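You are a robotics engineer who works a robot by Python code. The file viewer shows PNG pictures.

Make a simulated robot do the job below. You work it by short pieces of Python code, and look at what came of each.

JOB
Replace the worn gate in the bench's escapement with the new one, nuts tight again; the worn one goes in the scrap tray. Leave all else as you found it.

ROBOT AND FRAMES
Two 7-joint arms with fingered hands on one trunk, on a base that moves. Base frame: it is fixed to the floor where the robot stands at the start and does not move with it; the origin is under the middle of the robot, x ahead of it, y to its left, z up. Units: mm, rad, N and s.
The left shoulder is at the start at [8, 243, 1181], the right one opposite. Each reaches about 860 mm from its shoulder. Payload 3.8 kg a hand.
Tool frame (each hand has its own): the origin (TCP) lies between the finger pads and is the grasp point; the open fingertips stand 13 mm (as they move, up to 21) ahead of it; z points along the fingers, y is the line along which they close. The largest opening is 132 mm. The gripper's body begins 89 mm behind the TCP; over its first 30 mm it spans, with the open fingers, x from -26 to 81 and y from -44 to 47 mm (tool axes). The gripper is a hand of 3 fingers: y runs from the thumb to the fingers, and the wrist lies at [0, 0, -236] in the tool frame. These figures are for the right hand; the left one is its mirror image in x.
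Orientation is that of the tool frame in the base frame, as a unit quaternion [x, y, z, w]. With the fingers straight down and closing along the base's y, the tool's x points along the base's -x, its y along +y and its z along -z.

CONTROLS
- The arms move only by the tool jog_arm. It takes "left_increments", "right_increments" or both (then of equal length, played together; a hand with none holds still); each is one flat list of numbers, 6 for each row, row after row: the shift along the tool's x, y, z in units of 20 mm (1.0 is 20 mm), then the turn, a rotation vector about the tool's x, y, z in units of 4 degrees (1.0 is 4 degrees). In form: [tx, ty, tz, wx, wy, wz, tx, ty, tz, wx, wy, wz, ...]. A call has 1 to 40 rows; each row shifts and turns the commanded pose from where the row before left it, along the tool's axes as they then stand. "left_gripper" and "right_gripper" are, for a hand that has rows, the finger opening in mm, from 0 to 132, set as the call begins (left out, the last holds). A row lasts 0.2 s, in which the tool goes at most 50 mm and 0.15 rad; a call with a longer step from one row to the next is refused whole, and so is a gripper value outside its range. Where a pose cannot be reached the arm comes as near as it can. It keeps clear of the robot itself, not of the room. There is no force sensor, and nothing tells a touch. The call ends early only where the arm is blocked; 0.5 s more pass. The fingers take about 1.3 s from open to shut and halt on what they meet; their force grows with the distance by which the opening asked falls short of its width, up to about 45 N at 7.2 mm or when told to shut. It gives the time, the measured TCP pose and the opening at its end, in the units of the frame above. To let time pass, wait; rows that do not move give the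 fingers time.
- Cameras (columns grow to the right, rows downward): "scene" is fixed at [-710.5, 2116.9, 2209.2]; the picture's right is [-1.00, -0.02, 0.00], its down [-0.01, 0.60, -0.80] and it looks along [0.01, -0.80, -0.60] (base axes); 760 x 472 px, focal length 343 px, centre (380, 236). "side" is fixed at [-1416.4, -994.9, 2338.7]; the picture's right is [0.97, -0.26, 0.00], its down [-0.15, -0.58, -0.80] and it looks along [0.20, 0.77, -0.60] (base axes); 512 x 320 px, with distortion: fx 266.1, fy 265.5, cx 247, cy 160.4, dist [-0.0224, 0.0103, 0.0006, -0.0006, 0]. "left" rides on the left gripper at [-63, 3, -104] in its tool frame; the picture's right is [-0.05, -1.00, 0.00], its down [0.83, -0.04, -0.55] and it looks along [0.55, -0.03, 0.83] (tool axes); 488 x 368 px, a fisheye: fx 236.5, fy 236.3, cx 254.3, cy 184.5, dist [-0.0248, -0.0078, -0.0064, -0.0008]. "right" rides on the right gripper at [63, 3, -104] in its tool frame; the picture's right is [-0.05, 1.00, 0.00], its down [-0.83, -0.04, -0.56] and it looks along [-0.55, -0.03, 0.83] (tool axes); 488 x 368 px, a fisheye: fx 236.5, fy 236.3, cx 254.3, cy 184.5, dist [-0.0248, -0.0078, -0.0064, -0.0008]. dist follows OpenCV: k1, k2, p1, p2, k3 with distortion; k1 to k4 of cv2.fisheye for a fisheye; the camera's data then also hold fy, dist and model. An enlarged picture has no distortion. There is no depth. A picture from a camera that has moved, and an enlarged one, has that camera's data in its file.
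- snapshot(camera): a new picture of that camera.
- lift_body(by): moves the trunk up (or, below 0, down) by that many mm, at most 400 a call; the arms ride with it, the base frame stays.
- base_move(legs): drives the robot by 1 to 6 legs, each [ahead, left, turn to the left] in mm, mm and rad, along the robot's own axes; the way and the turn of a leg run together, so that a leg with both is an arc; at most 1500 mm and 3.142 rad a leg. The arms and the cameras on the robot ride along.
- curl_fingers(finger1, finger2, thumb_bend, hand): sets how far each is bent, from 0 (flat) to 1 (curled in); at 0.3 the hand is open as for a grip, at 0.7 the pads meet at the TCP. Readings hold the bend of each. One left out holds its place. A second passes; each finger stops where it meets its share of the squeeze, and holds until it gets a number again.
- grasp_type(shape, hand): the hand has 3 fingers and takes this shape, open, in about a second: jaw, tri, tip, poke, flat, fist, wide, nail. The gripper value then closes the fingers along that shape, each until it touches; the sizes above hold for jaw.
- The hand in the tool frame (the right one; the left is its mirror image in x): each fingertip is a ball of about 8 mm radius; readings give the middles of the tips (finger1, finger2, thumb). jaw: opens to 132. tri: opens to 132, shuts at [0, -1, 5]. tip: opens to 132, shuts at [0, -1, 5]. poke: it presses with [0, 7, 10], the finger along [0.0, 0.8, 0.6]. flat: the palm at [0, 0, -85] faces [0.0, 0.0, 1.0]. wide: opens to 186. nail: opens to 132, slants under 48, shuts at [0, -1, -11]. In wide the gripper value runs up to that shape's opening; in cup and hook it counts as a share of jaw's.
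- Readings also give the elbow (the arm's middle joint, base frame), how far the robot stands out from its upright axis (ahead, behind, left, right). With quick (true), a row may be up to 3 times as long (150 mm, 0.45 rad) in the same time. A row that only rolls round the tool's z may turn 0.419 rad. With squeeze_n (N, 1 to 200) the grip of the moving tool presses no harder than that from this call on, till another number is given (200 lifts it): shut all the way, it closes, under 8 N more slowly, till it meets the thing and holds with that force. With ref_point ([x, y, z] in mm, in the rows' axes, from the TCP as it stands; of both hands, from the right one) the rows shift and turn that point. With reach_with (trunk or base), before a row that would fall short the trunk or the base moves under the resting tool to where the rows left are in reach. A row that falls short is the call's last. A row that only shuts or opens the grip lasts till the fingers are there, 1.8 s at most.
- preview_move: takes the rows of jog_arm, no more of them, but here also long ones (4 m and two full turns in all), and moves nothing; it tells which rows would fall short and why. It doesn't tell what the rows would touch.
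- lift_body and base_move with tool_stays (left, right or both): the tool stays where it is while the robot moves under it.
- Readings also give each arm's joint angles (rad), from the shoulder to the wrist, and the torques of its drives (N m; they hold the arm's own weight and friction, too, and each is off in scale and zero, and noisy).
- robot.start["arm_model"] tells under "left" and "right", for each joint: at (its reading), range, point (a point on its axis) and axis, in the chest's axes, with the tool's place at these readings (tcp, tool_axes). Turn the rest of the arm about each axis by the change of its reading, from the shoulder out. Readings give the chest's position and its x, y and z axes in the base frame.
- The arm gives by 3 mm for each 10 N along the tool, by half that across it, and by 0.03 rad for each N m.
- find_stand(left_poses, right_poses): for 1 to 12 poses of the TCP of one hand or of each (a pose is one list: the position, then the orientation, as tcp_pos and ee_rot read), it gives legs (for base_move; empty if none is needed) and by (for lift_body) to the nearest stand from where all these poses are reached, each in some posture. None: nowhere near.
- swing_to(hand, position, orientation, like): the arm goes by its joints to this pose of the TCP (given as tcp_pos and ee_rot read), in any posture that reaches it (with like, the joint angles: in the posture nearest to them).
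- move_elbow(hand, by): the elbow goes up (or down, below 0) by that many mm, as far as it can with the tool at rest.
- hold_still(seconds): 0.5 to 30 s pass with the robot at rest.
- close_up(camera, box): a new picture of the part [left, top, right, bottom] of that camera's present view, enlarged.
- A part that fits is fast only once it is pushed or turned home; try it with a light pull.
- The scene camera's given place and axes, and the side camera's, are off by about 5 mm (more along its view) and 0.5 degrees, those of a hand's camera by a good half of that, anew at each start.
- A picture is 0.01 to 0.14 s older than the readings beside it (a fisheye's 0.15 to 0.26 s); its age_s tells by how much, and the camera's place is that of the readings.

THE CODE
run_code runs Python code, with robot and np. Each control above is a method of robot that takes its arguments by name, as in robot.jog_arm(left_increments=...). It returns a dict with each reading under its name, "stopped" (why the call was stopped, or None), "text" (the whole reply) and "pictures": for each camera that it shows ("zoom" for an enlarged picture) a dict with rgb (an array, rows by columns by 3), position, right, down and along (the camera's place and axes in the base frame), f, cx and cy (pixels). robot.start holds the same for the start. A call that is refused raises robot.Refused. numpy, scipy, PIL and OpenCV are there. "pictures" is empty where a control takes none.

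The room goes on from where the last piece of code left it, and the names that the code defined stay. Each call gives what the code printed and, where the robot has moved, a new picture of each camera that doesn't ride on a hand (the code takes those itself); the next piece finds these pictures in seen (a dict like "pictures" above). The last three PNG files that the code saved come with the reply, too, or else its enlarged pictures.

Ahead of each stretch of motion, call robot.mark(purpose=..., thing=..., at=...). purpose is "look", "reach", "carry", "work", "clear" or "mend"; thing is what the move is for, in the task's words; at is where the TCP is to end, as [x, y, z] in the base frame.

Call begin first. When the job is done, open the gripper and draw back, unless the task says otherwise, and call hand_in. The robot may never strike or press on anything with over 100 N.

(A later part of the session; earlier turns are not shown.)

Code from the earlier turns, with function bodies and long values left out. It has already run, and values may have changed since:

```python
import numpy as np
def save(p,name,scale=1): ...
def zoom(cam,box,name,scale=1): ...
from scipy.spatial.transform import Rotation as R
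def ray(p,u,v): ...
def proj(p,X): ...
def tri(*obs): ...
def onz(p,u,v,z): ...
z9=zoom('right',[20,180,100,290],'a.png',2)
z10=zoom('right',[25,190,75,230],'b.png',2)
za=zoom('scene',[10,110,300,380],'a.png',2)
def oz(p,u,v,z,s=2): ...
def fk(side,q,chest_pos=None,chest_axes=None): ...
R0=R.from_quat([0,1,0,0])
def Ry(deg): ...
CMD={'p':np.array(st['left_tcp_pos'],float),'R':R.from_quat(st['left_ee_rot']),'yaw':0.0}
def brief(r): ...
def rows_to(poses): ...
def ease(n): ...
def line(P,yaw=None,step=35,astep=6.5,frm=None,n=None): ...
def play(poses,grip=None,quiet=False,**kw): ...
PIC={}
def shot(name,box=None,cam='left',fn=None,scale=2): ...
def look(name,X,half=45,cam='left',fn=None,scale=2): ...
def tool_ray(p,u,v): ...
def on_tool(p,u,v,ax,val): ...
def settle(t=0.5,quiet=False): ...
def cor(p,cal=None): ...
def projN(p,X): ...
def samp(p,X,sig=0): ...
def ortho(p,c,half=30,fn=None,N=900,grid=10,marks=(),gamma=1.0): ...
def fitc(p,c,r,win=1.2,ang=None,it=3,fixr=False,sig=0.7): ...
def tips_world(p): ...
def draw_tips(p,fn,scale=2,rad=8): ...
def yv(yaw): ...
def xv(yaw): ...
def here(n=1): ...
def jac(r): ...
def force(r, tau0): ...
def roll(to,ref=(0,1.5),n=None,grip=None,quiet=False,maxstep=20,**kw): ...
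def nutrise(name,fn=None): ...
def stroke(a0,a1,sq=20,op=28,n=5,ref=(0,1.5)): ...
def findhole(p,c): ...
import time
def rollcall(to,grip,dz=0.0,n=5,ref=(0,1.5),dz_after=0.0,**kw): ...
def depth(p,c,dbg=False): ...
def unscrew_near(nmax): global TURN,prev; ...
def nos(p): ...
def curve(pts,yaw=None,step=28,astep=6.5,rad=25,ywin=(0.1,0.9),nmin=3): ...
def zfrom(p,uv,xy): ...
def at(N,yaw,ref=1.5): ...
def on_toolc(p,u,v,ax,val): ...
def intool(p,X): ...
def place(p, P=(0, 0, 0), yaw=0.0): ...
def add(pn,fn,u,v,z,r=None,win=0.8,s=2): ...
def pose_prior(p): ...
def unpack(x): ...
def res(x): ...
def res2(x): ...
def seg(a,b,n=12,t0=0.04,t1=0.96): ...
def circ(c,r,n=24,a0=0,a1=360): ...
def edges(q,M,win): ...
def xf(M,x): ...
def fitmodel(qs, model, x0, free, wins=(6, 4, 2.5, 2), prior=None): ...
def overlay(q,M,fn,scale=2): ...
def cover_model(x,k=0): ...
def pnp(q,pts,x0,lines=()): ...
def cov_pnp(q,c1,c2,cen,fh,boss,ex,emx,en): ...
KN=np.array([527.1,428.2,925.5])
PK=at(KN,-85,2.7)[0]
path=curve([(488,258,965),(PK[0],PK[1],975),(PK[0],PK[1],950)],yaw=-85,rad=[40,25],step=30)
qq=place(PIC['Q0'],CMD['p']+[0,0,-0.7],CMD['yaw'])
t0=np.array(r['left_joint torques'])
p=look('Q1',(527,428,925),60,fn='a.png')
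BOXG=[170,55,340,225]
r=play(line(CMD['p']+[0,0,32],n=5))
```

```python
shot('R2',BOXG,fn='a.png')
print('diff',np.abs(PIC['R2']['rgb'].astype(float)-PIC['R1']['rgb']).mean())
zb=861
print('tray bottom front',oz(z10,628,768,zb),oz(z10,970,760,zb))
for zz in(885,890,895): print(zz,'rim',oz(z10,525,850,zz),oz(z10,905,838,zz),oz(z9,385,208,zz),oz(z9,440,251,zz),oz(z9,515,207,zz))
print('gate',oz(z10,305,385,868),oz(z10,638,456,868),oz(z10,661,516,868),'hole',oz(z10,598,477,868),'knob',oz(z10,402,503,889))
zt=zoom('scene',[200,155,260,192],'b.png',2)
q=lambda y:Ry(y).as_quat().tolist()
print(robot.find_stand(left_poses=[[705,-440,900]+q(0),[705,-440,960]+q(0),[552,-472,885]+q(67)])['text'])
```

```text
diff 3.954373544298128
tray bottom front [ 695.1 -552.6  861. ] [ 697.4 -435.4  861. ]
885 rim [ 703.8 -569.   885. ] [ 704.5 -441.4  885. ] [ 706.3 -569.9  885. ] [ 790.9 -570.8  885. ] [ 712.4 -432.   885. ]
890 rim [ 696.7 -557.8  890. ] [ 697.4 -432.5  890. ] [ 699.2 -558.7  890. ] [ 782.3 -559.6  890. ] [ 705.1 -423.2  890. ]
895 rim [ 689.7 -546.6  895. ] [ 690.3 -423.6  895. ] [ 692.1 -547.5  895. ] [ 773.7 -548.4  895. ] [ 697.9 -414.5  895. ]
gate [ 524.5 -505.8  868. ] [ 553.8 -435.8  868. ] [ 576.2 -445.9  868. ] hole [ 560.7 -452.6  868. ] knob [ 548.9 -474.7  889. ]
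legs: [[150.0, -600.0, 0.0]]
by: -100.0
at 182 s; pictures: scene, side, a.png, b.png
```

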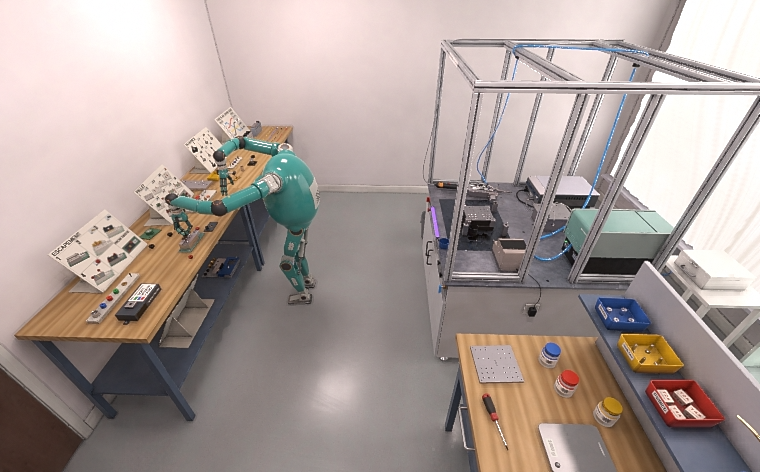

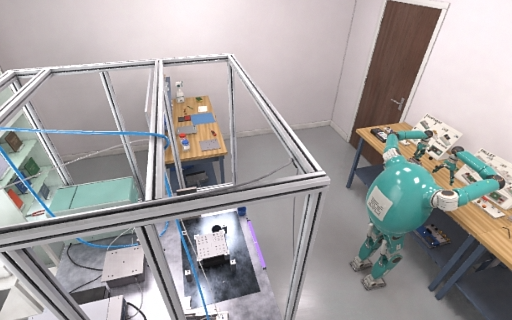

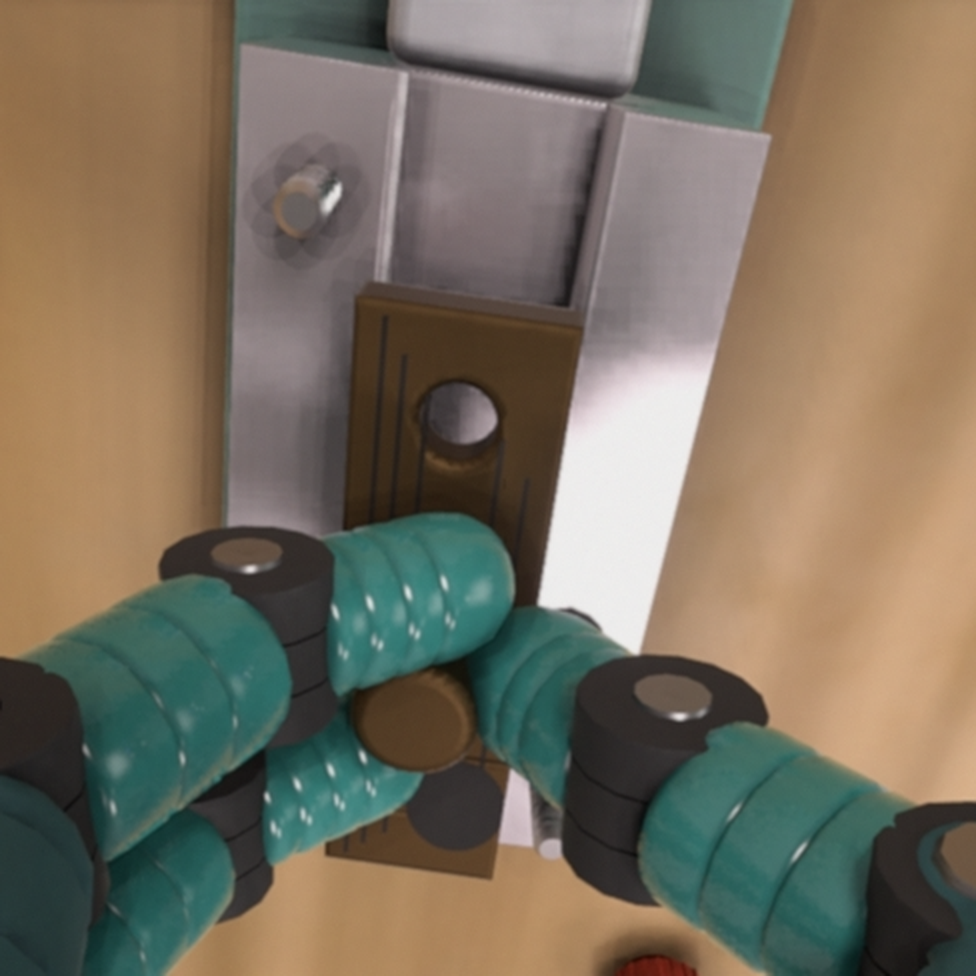

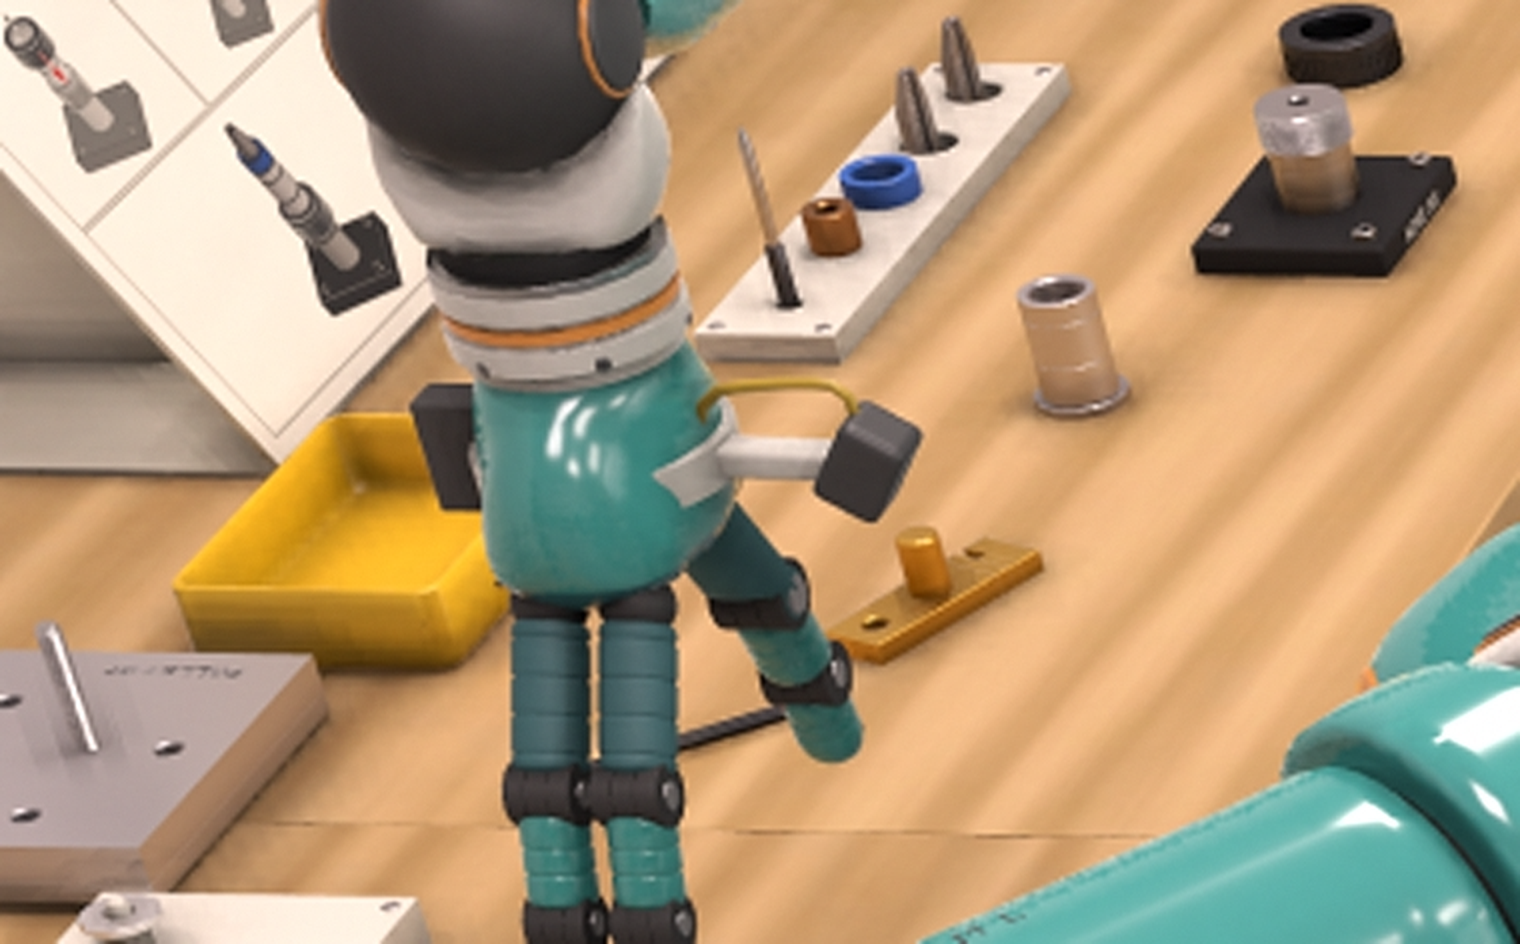

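```python
def ony(p,u,v,y,s=2):
    o,d=ray(p,u/s,v/s); return (o+d*(y-o[1])/d[1]).round(0)
for nm,uv,y in[('snout',(888,258),0),('torso',(920,225),0),('torso2',(932,335),0),('torso3',(965,385),0),('knee',(980,545),100),('toe',(1008,665),100),('bench leg',(905,555),-250)]:
    print(nm,ony(za,*uv,y))
print('shelf',oz(za,885,485,250),oz(za,760,730,250), 'leg foot',oz(za,905,560,0),oz(za,920,538,0))
zoom('scene',[230,140,350,320],'a.png',2);
```

```text
snout [ 209.    0. 1052.]
torso [ 129.    0. 1126.]
torso2 [156.   0. 872.]
torso3 [110.   0. 745.]
knee [118. 100. 373.]
toe [119. 100. -27.]
bench leg [ 472. -250.   14.]
shelf [ 476.3 -259.4  250. ] [484.6 535.  250. ] leg foot [ 473.9 -245.8    0. ] [ 459.1 -334.8    0. ]
at 182 s; pictures: a.png
```

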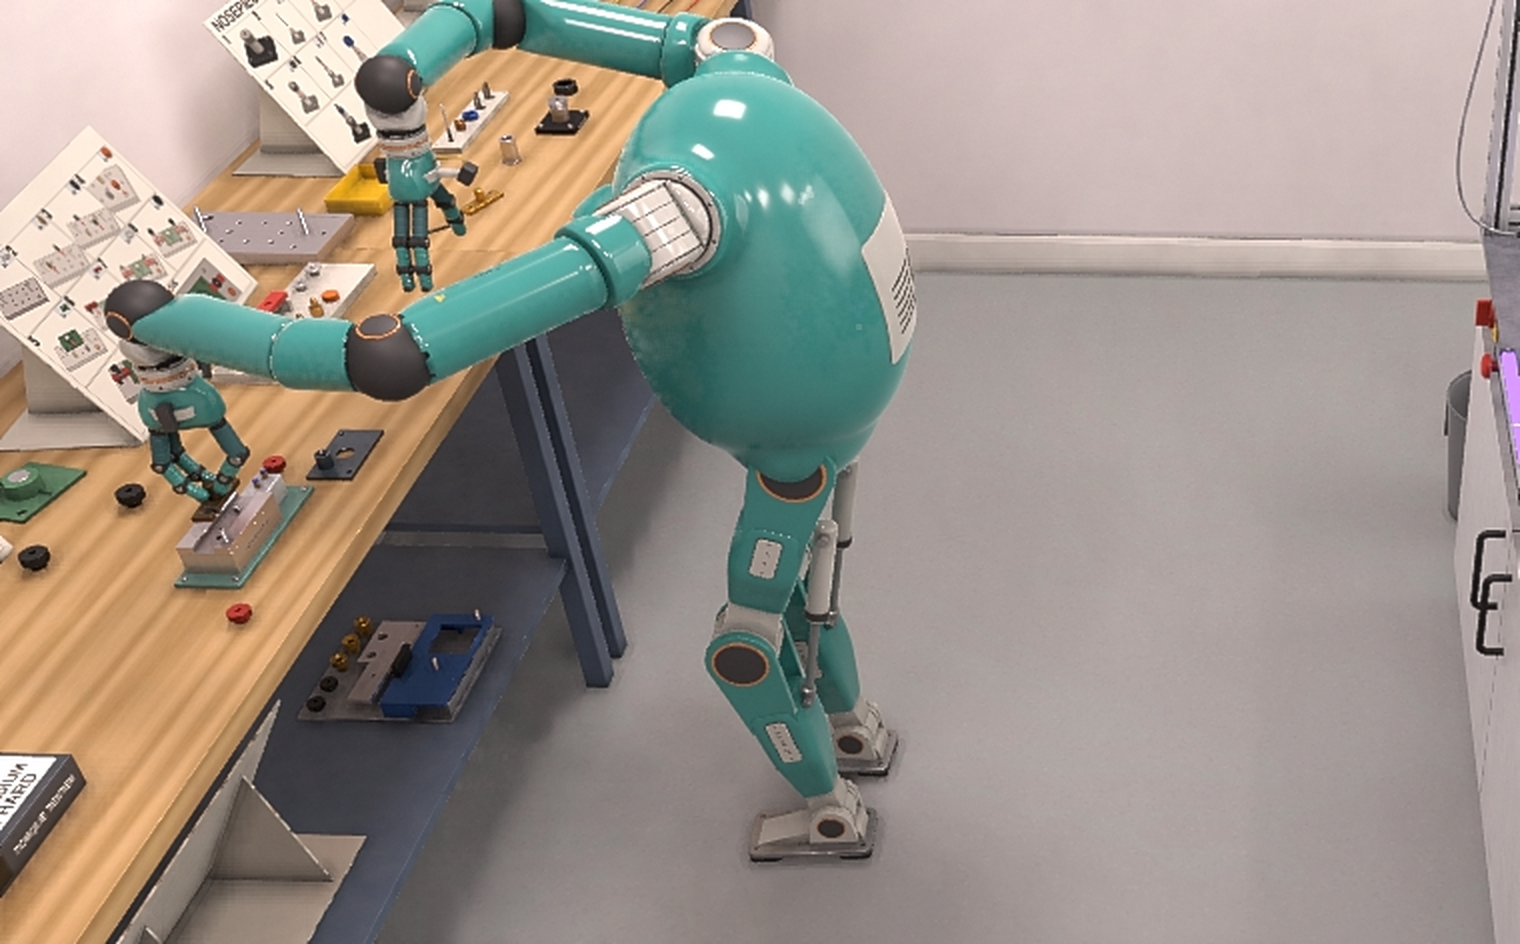

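```python
def rebase(r0,r1):
    a=np.array(r0['robot x, y, heading']); b=np.array(r1['robot x, y, heading']); dh=b[2]-a[2]
    Rz=R.from_euler('z',dh); CMD['p']=Rz.apply(CMD['p']-[a[0],a[1],0])+[b[0],b[1],0]; CMD['yaw']+=np.degrees(dh); CMD['R']=Ry(CMD['yaw'])
r=play(curve([(524.4,428,985),(500,330,1005)],rad=[25]))
print(r['robot x, y, heading'],r['chest position']); HOME=dict(base=np.array(r['robot x, y, heading']),chest=np.array(r['chest position']))
time.sleep(0.3); shot('T0w',fn='a.png'); look('T0',(527,410,905),60,fn='b.png'); T0=dict(p=CMD['p'].copy(),yaw=CMD['yaw'])
r1=robot.base_move(legs=[[165,-735,0]]); rebase(r,r1); brief(r1); print(r1['robot x, y, heading'],r1['chest position'],r1['right_tcp_pos'])
time.sleep(0.4); shot('T1w',fn='c.png');
```

```text
t 183.5 stop None tcp [500.1, 329.4, 1004.3] cmd [ 500.  330. 1005.] yaw/tilt [-85.06   0.01   0.16] cmdyaw -85.0 w 2.2
   tips [[-13.0, 4.1, 3.7], [12.3, 13.7, 5.1], [0.5, -6.5, 2.7]] q [1.278, 1.175, -0.878, 1.536, -1.606, 1.756, -2.433] tq [13.54, 7.53, 6.8, 0.48, 0.11, -0.07, -0.03]
[2.3, 2.2, 0.001] [-16.7, -0.4, 1183.4]
t 190.7 stop None tcp [663.5, -405.2, 1004.3] cmd [ 660.1 -405.2 1005. ] yaw/tilt [-84.65   0.33   0.15] cmdyaw -84.4 w 2.8
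   tips [[-13.0, 4.1, 3.7], [12.3, 13.7, 5.1], [0.5, -6.5, 2.7]] q [1.276, 1.176, -0.878, 1.536, -1.604, 1.754, -2.433] tq [13.49, 7.84, 6.84, 0.8, 0.0, -0.05, 0.02]
[166.0, -738.5, 0.012] [149.7, -738.5, 1183.6] [534.1, -678.7, 1063.6]
at 191 s; pictures: scene, side, a.png, b.png, c.png
```

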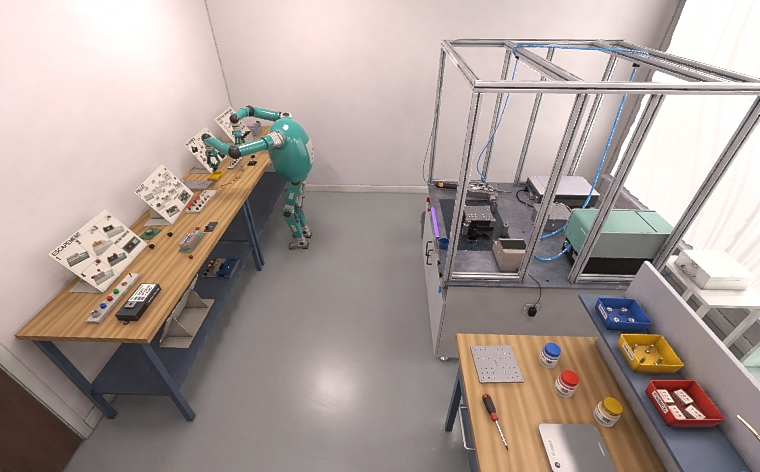

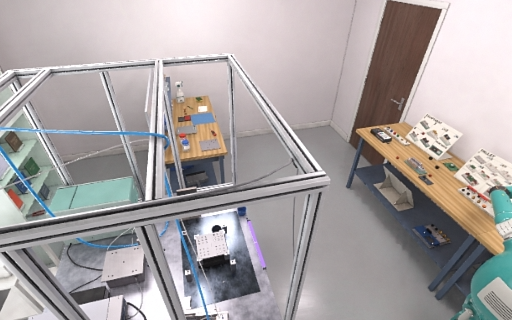

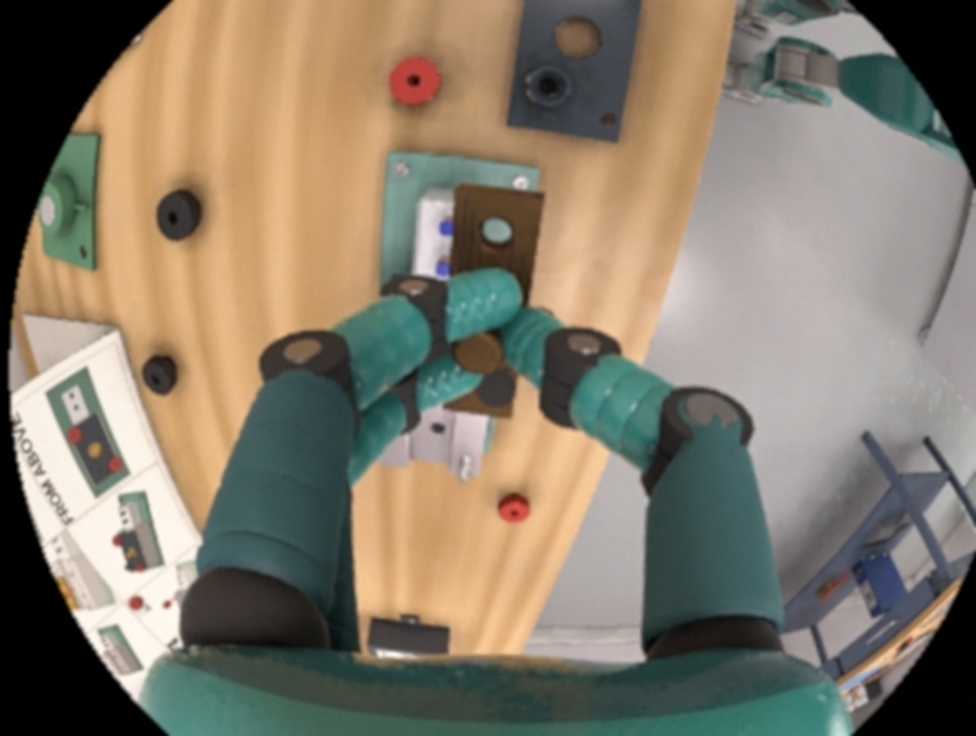

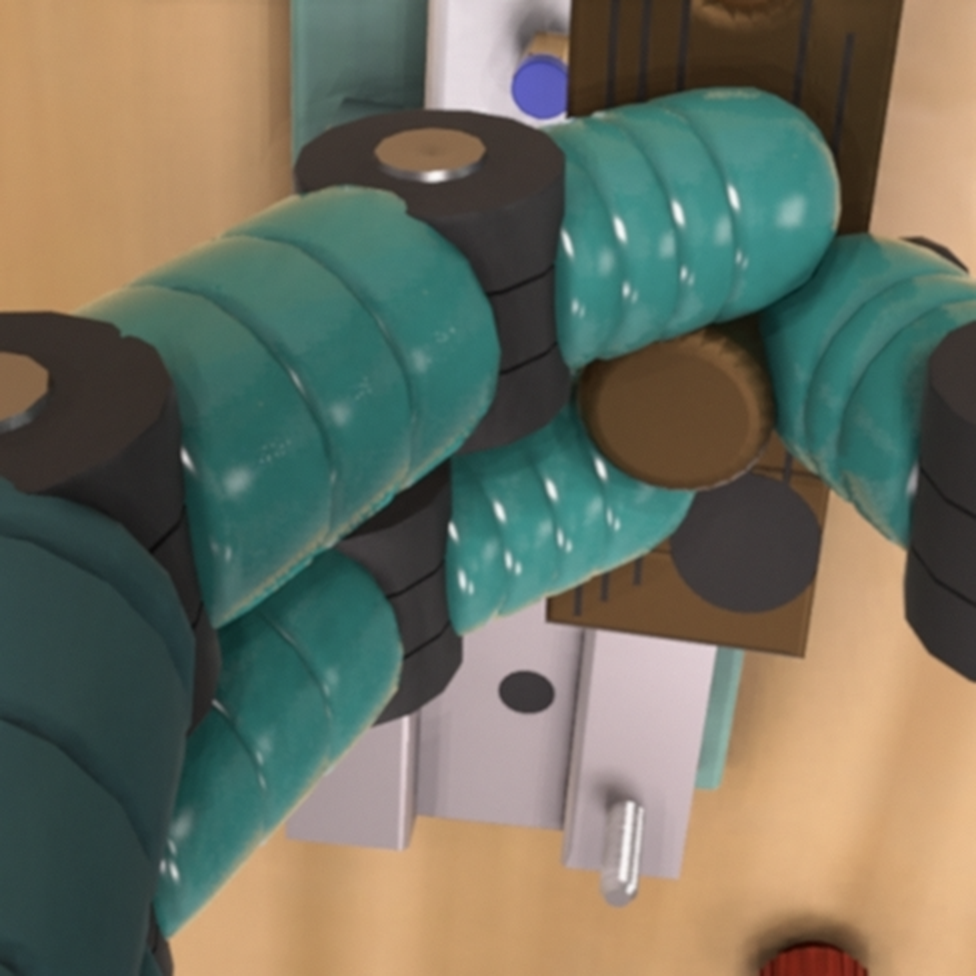

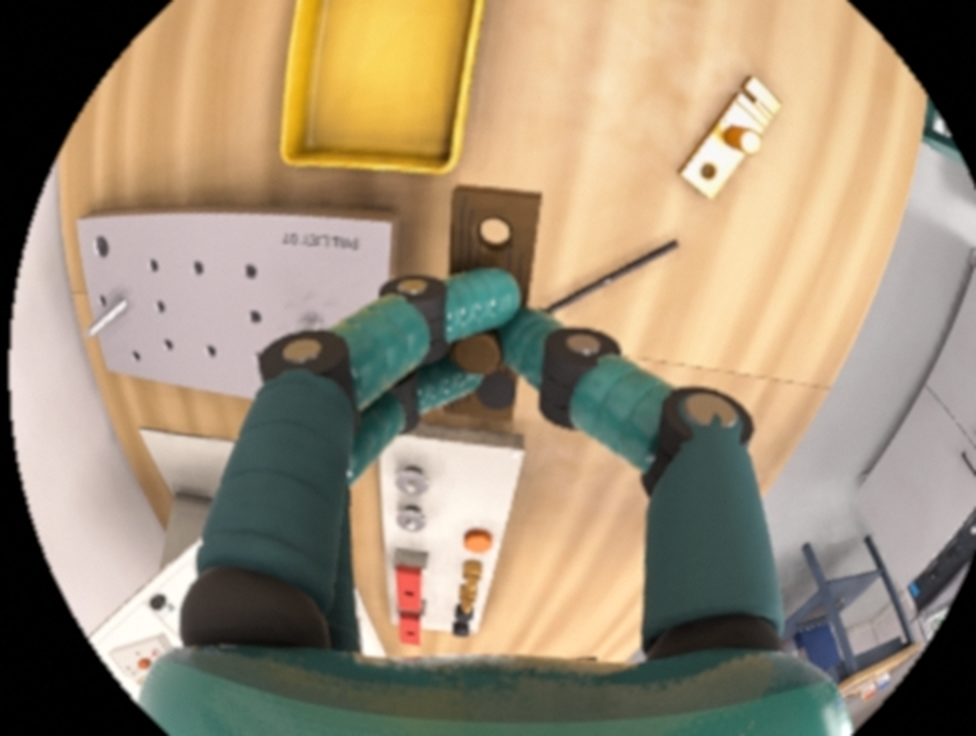

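```python
Pm,Rm_=pose_prior(PIC['T1w']); print(Pm,(Rm_*R0.inv()).as_euler('zyx',degrees=True))
CMD['p']=np.array([Pm[0]+0.6,Pm[1]+0.2,1005.0]); CMD['yaw']=-84.5; CMD['R']=Ry(-84.5)
def cur(p): return place(p,CMD['p']+[-0.4,0,-0.7],CMD['yaw'])
p=look('T1t',(735,-470,885),75); ortho(cur(p),(735,-480,891),80,'a.png',gamma=1.3)
p=look('T1g',(550,-473,870),45); ortho(cur(p),(550,-473,869),50,'b.png',gamma=1.5); T1=dict(p=CMD['p'].copy(),yaw=CMD['yaw'])
look('S13',(700,-480,900),22,cam='scene',fn='c.png');
```

```text
[ 664.324 -405.337 1004.675] [-84.6     0.228   0.188]
at 191 s; pictures: a.png, b.png, c.png
```

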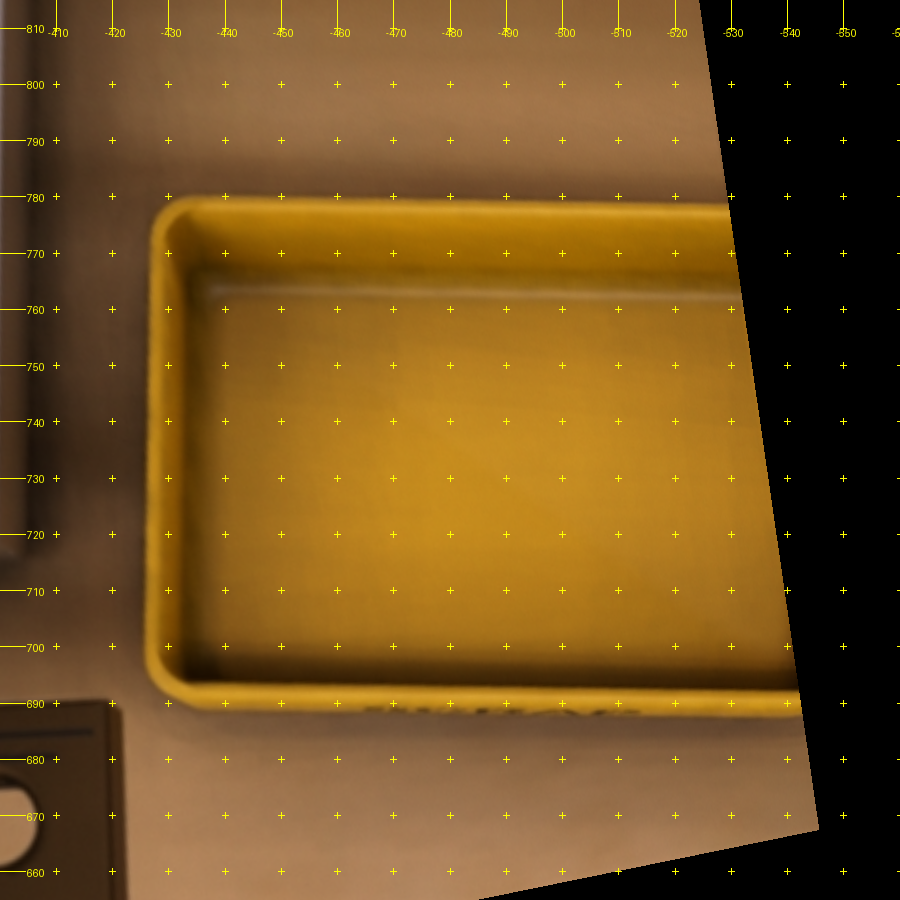

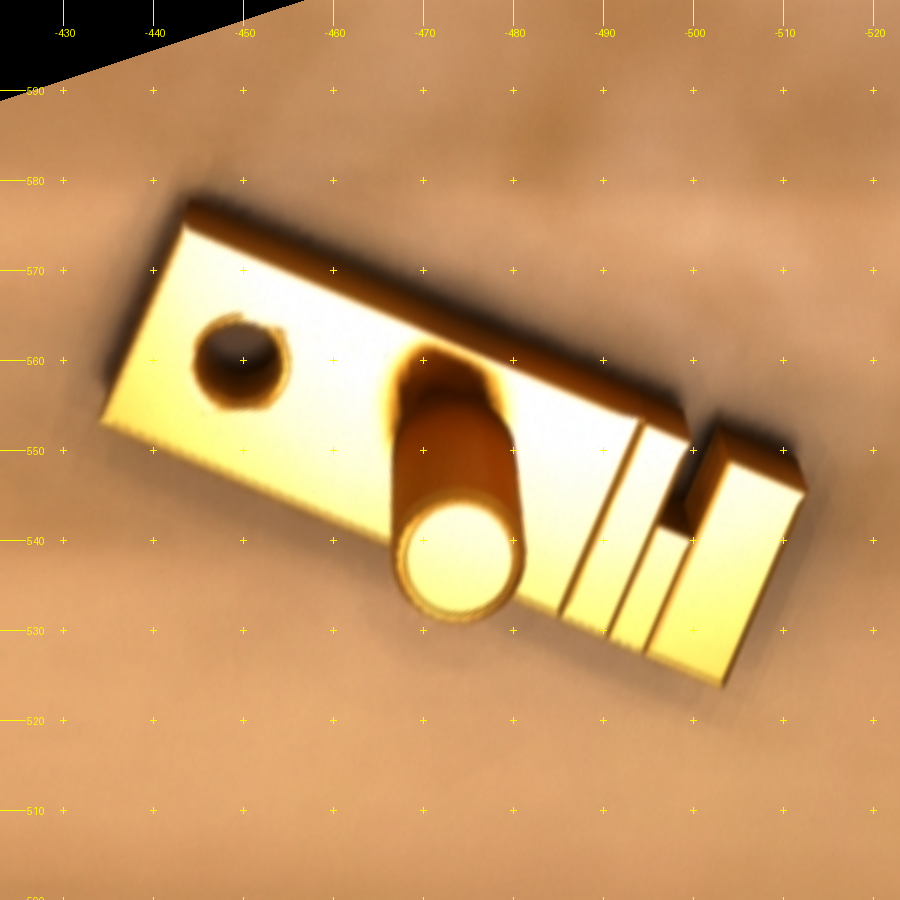

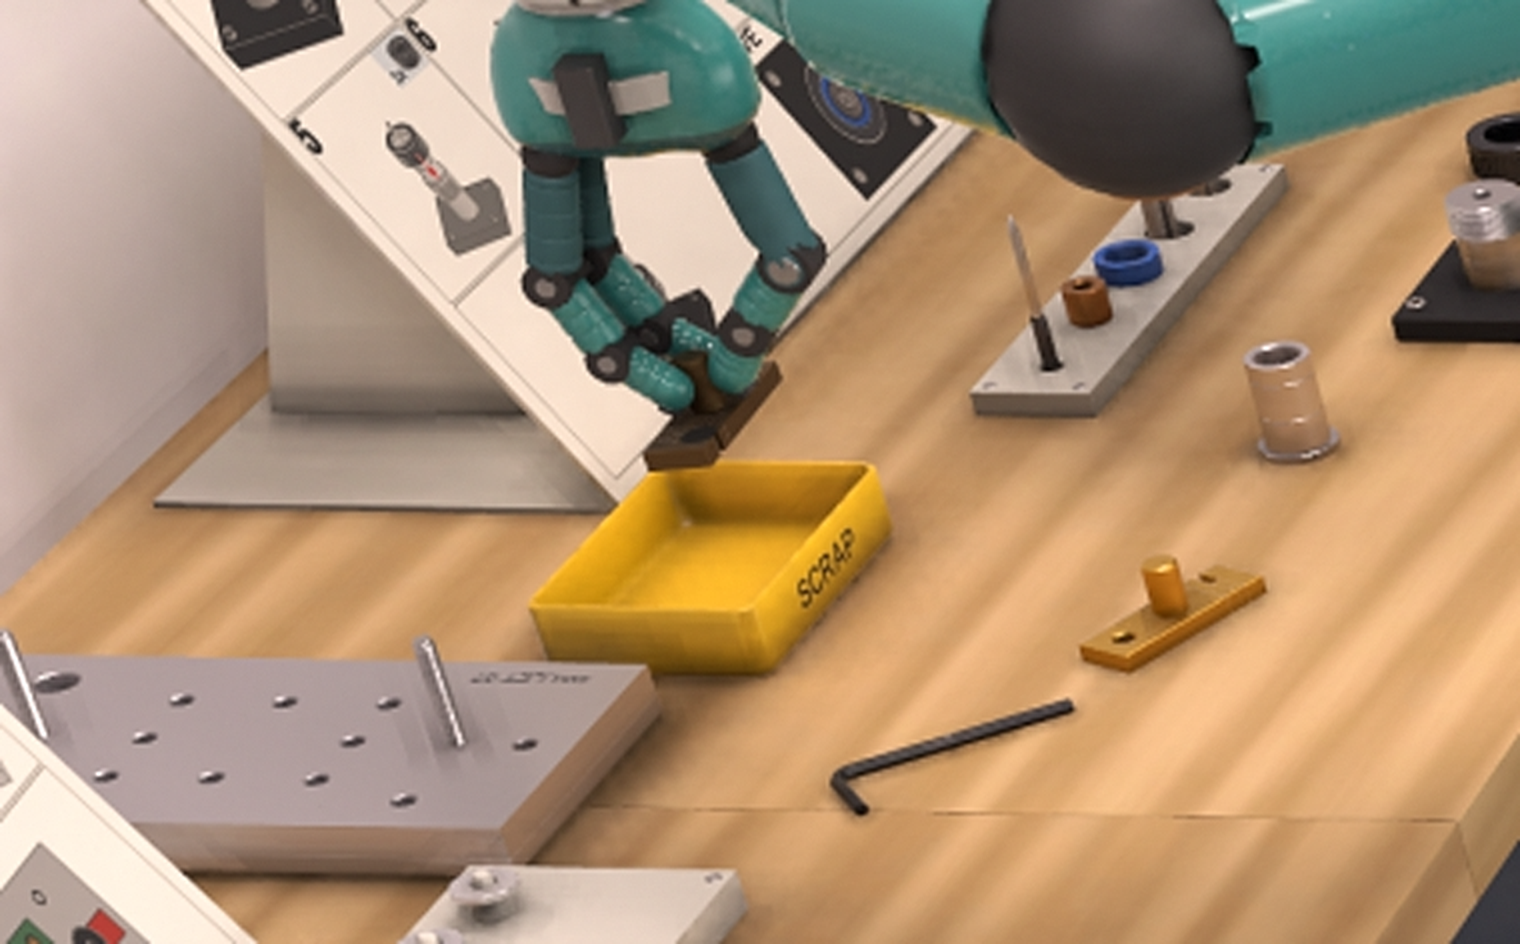

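```python
robot.mark(purpose='carry',thing='worn gate to the scrap tray',at=[730,-488,888])
path=curve([(730,-488,965),(730,-488,888)],rad=[45],step=24)
print(len(path),robot.preview_move(left_increments=rows_to(path))['text'])
r=play(path); t0=np.array(r['left_joint torques']); time.sleep(0.3)
shot('U0w',fn='a.png'); look('S14',(730,-488,880),16,cam='scene',fn='b.png');
```

```text
9 every row is in reach
left fingertips at the last pose, as now bent (base frame): [[733.0, -499.0, 883.0], [740.0, -475.0, 882.0], [721.0, -488.0, 884.0]]
t 192.9 stop None tcp [728.9, -488.2, 888.2] cmd [ 730. -488.  888.] yaw/tilt [-84.49   0.01   0.16] cmdyaw -84.5 w 2.9
   tips [[-13.0, 4.1, 3.7], [11.8, 12.3, 3.7], [0.5, -6.5, 2.7]] q [1.279, 0.817, -1.025, 1.201, -1.782, 1.569, -2.45] tq [13.98, 6.86, 5.19, 1.49, -0.07, -0.26, 0.06]
at 193 s; pictures: scene, side, a.png, b.png
```

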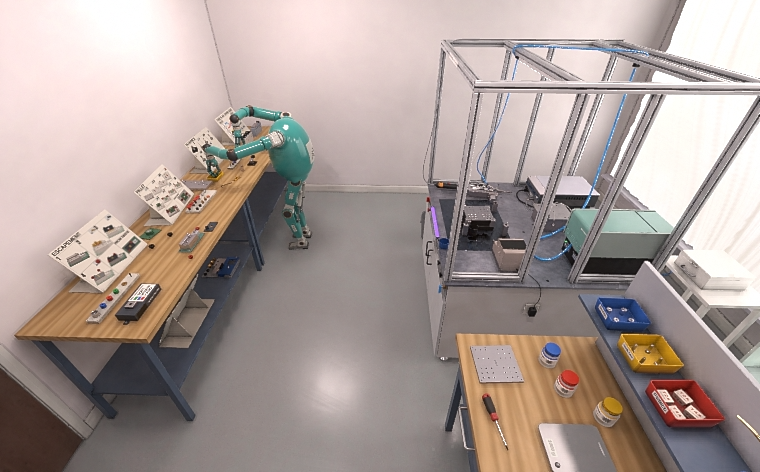

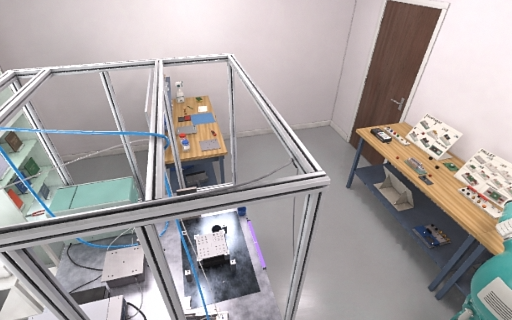

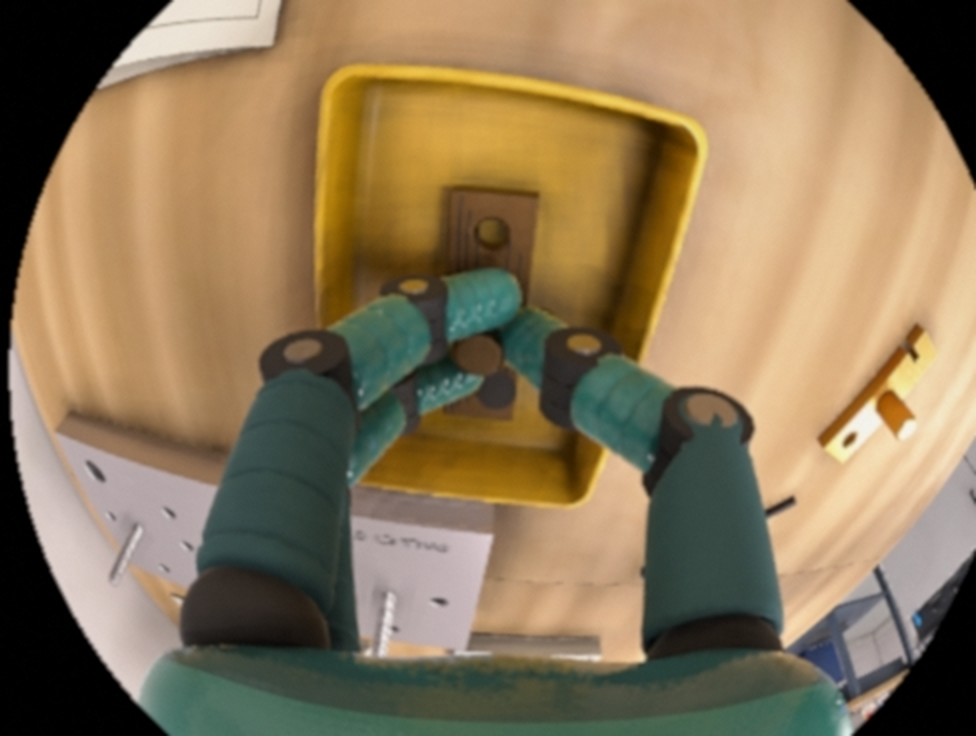

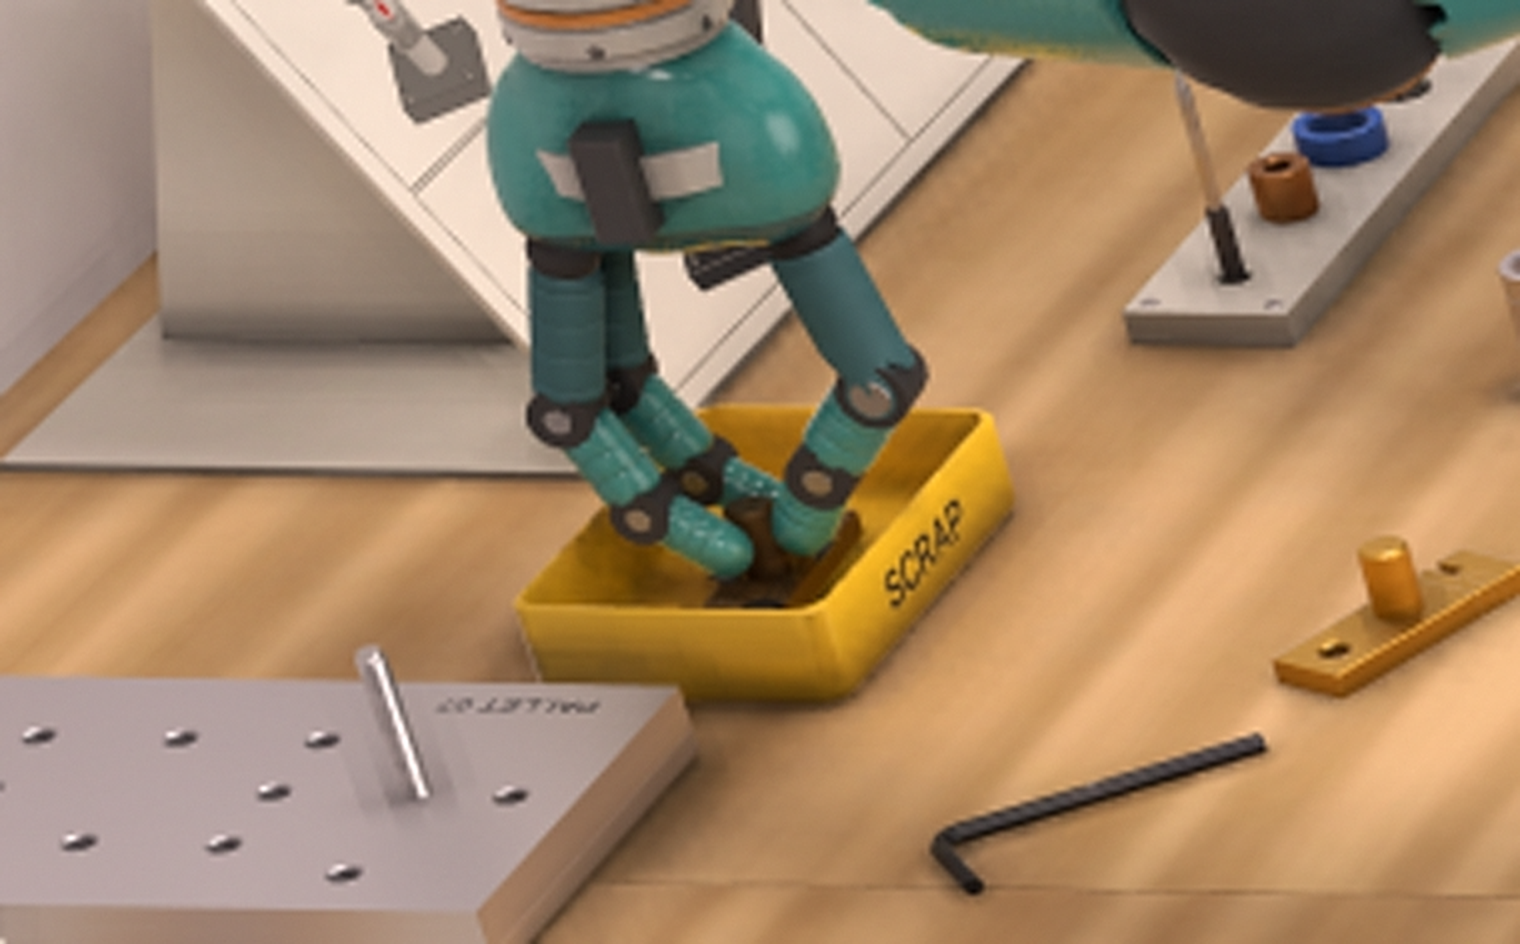

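```python
robot.mark(purpose='clear',thing='worn gate',at=[730,-488,945])
r=play(here(),grip=21); time.sleep(0.2); shot('U1w',fn='a.png')
NG=np.array([549.5,-473.4,884.7])
robot.mark(purpose='reach',thing='new gate',at=[552,-474,885])
PG=at(NG,72.5,2.7)[0]
path=curve([(730,-488,950),(PG[0],PG[1],950),(PG[0],PG[1],908)],yaw=72.5,rad=[28,35],ywin=(0.22,0.97))
print(len(path),robot.preview_move(left_increments=rows_to(path))['text'])
r=play(path); time.sleep(0.5)
p=look('U2',(549.5,-473.4,872),75,fn='b.png'); ortho(cur(p),(549.5,-473.4,869),50,'c.png',gamma=1.3)
print('knob',fitc(cur(p),(549.5,-473.4,887.5),6.8,win=1.5),'hole',fitc(cur(p),(559.7,-449.8,869),4.5,win=1.5))
```

```text
t 194.3 stop None tcp [729.1, -489.1, 889.1] cmd [ 730. -488.  888.] yaw/tilt [-84.41   0.17   0.15] cmdyaw -84.5 w 21.0
   tips [[-12.4, 18.5, 5.4], [12.1, 19.0, 3.8], [0.0, -19.9, 4.2]] q [1.279, 0.817, -1.025, 1.201, -1.782, 1.569, -2.45] tq [15.46, 6.5, 5.79, 1.52, 0.02, -0.07, 0.02]
33 every row is in reach
left fingertips at the last pose, as now bent (base frame): [[536.0, -456.0, 902.0], [528.0, -479.0, 902.0], [569.0, -480.0, 903.0]]
t 201.2 stop None tcp [548.9, -473.3, 905.5] cmd [ 552.1 -474.2  908. ] yaw/tilt [72.34  0.32  0.05] cmdyaw 72.5 w 20.7
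   tips [[-12.4, 18.5, 5.4], [12.1, 19.0, 3.8], [0.0, -19.9, 4.2]] q [0.944, 1.182, -0.794, 2.065, -1.74, 1.658, 0.702] tq [10.02, 7.67, 6.04, 1.25, -0.07, -0.11, -0.03]
knob (array([ 550.32, -473.65,  887.5 ]), 6.55, 0.4) hole (array([ 561.71, -449.61,  869.  ]), 4.57, 0.66)
at 201 s; pictures: scene, side, a.png, b.png, c.png
```

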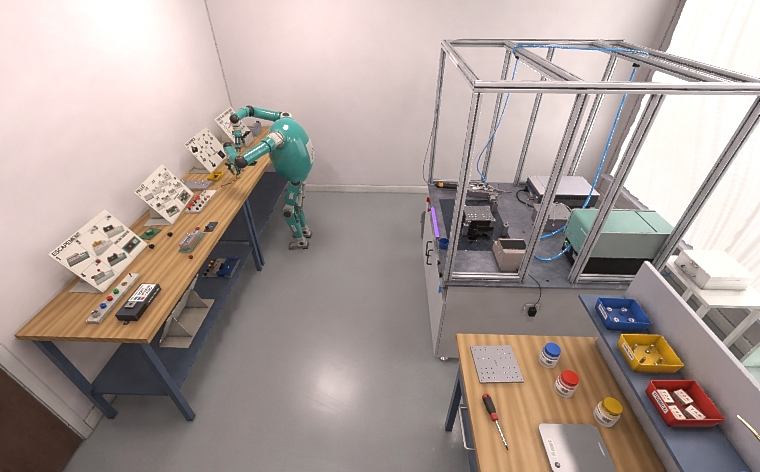

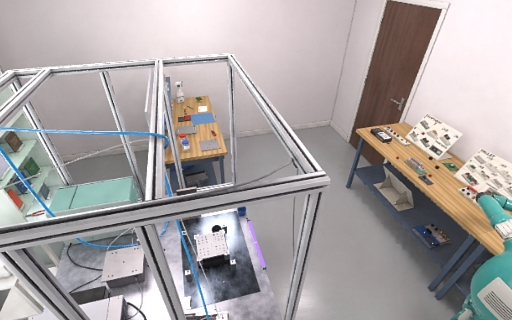

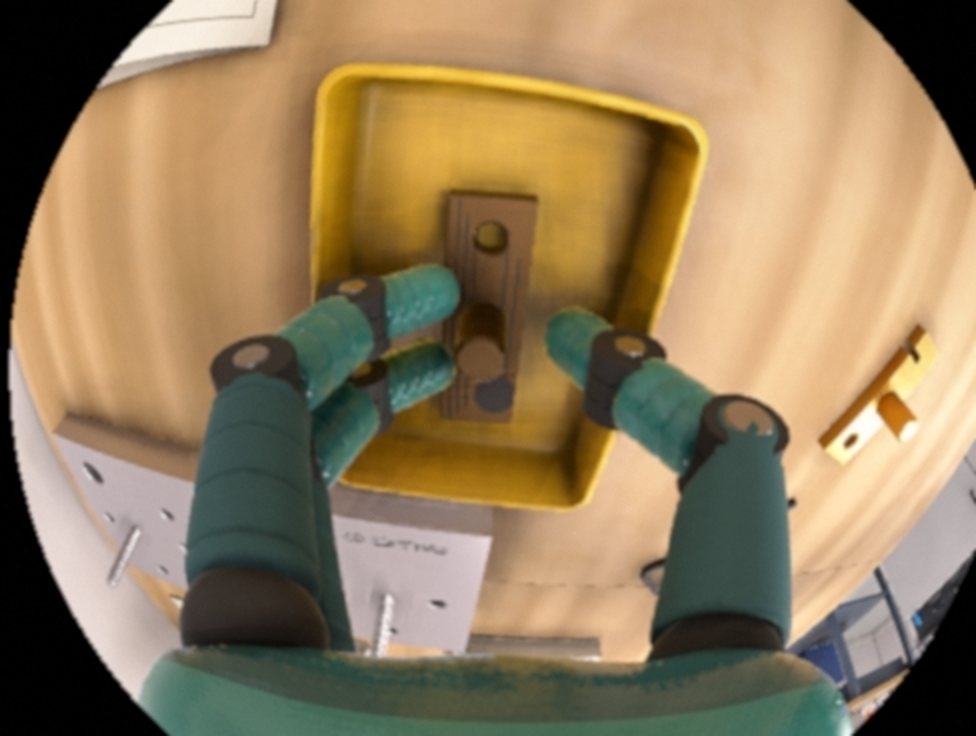

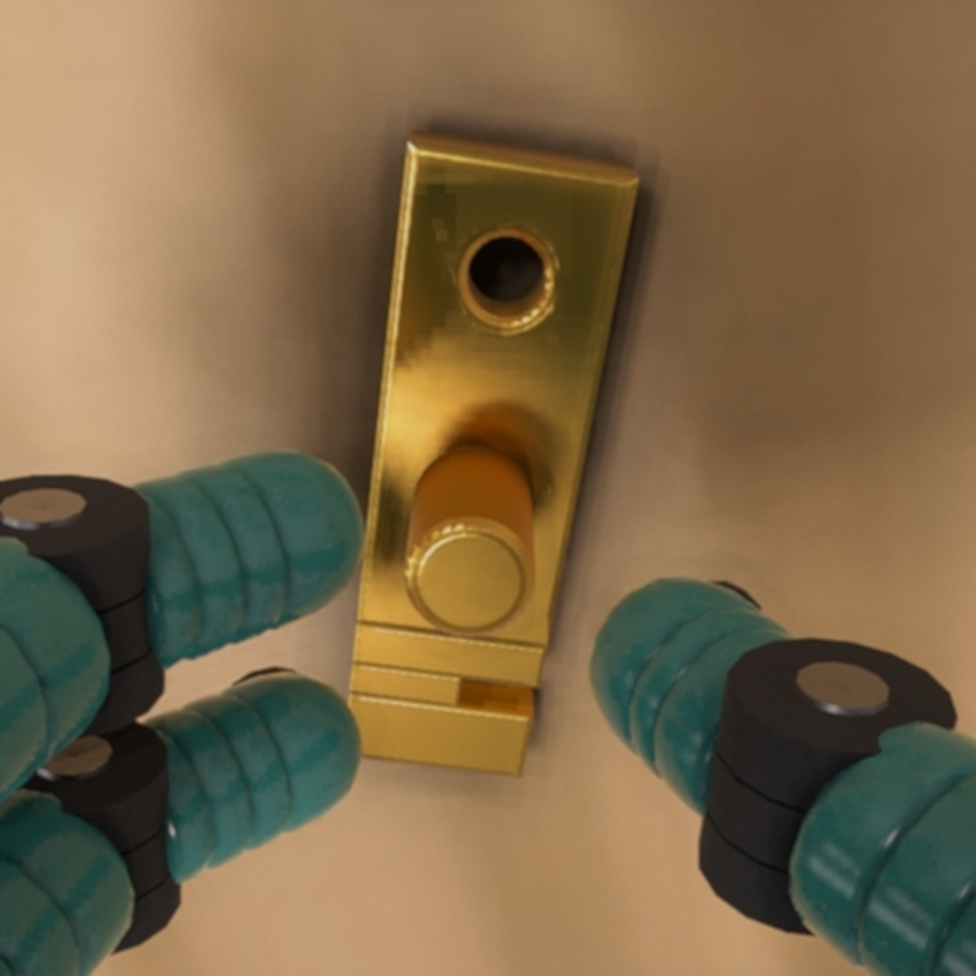

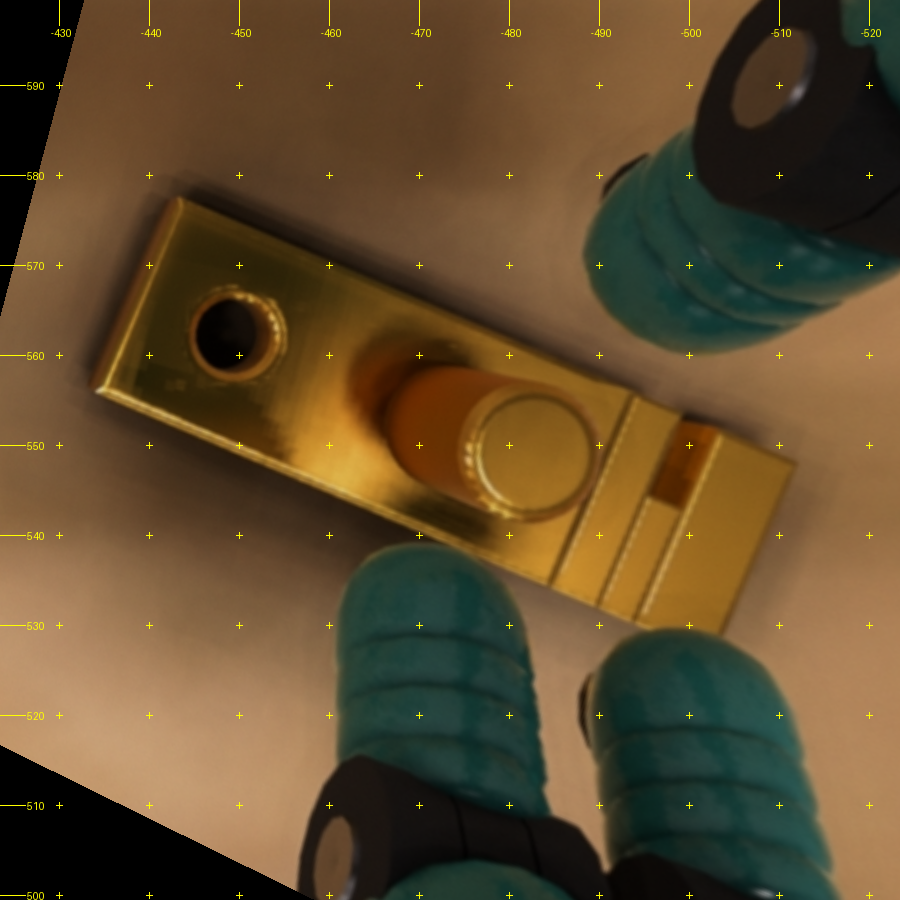

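```python
NG=np.array([551.8,-473.2,885.6])
r=play(line(at(NG,72.5,2.7)[0],n=3)); t0=np.array(r['left_joint torques']); time.sleep(0.4)
p=shot('U3',BOXG,fn='a.png'); print(pose_prior(p)[0])
ortho(place(p),(5,2.7,-15.5),45,'b.png',grid=5); ortho(place(PIC['R0']),(5,2.7,-15.5),45,'c.png',grid=5)
print('knob',fitc(place(p),(0,2.7,3.2),5.8,win=1.2))
```

```text
t 202.1 stop None tcp [553.6, -472.8, 885.1] cmd [ 554.4 -474.   885.6] yaw/tilt [72.18  0.32  0.05] cmdyaw 72.5 w 20.7
   tips [[-12.4, 18.5, 5.4], [12.1, 19.0, 3.8], [0.0, -19.9, 4.2]] q [0.916, 1.161, -0.82, 2.04, -1.789, 1.625, 0.682] tq [10.03, 7.88, 6.05, 1.81, -0.05, -0.13, 0.04]
[ 552.737 -473.942  885.561]
knob (array([1.29, 2.97, 3.2 ]), 5.77, 0.76)
at 202 s; pictures: scene, side, a.png, b.png, c.png
```

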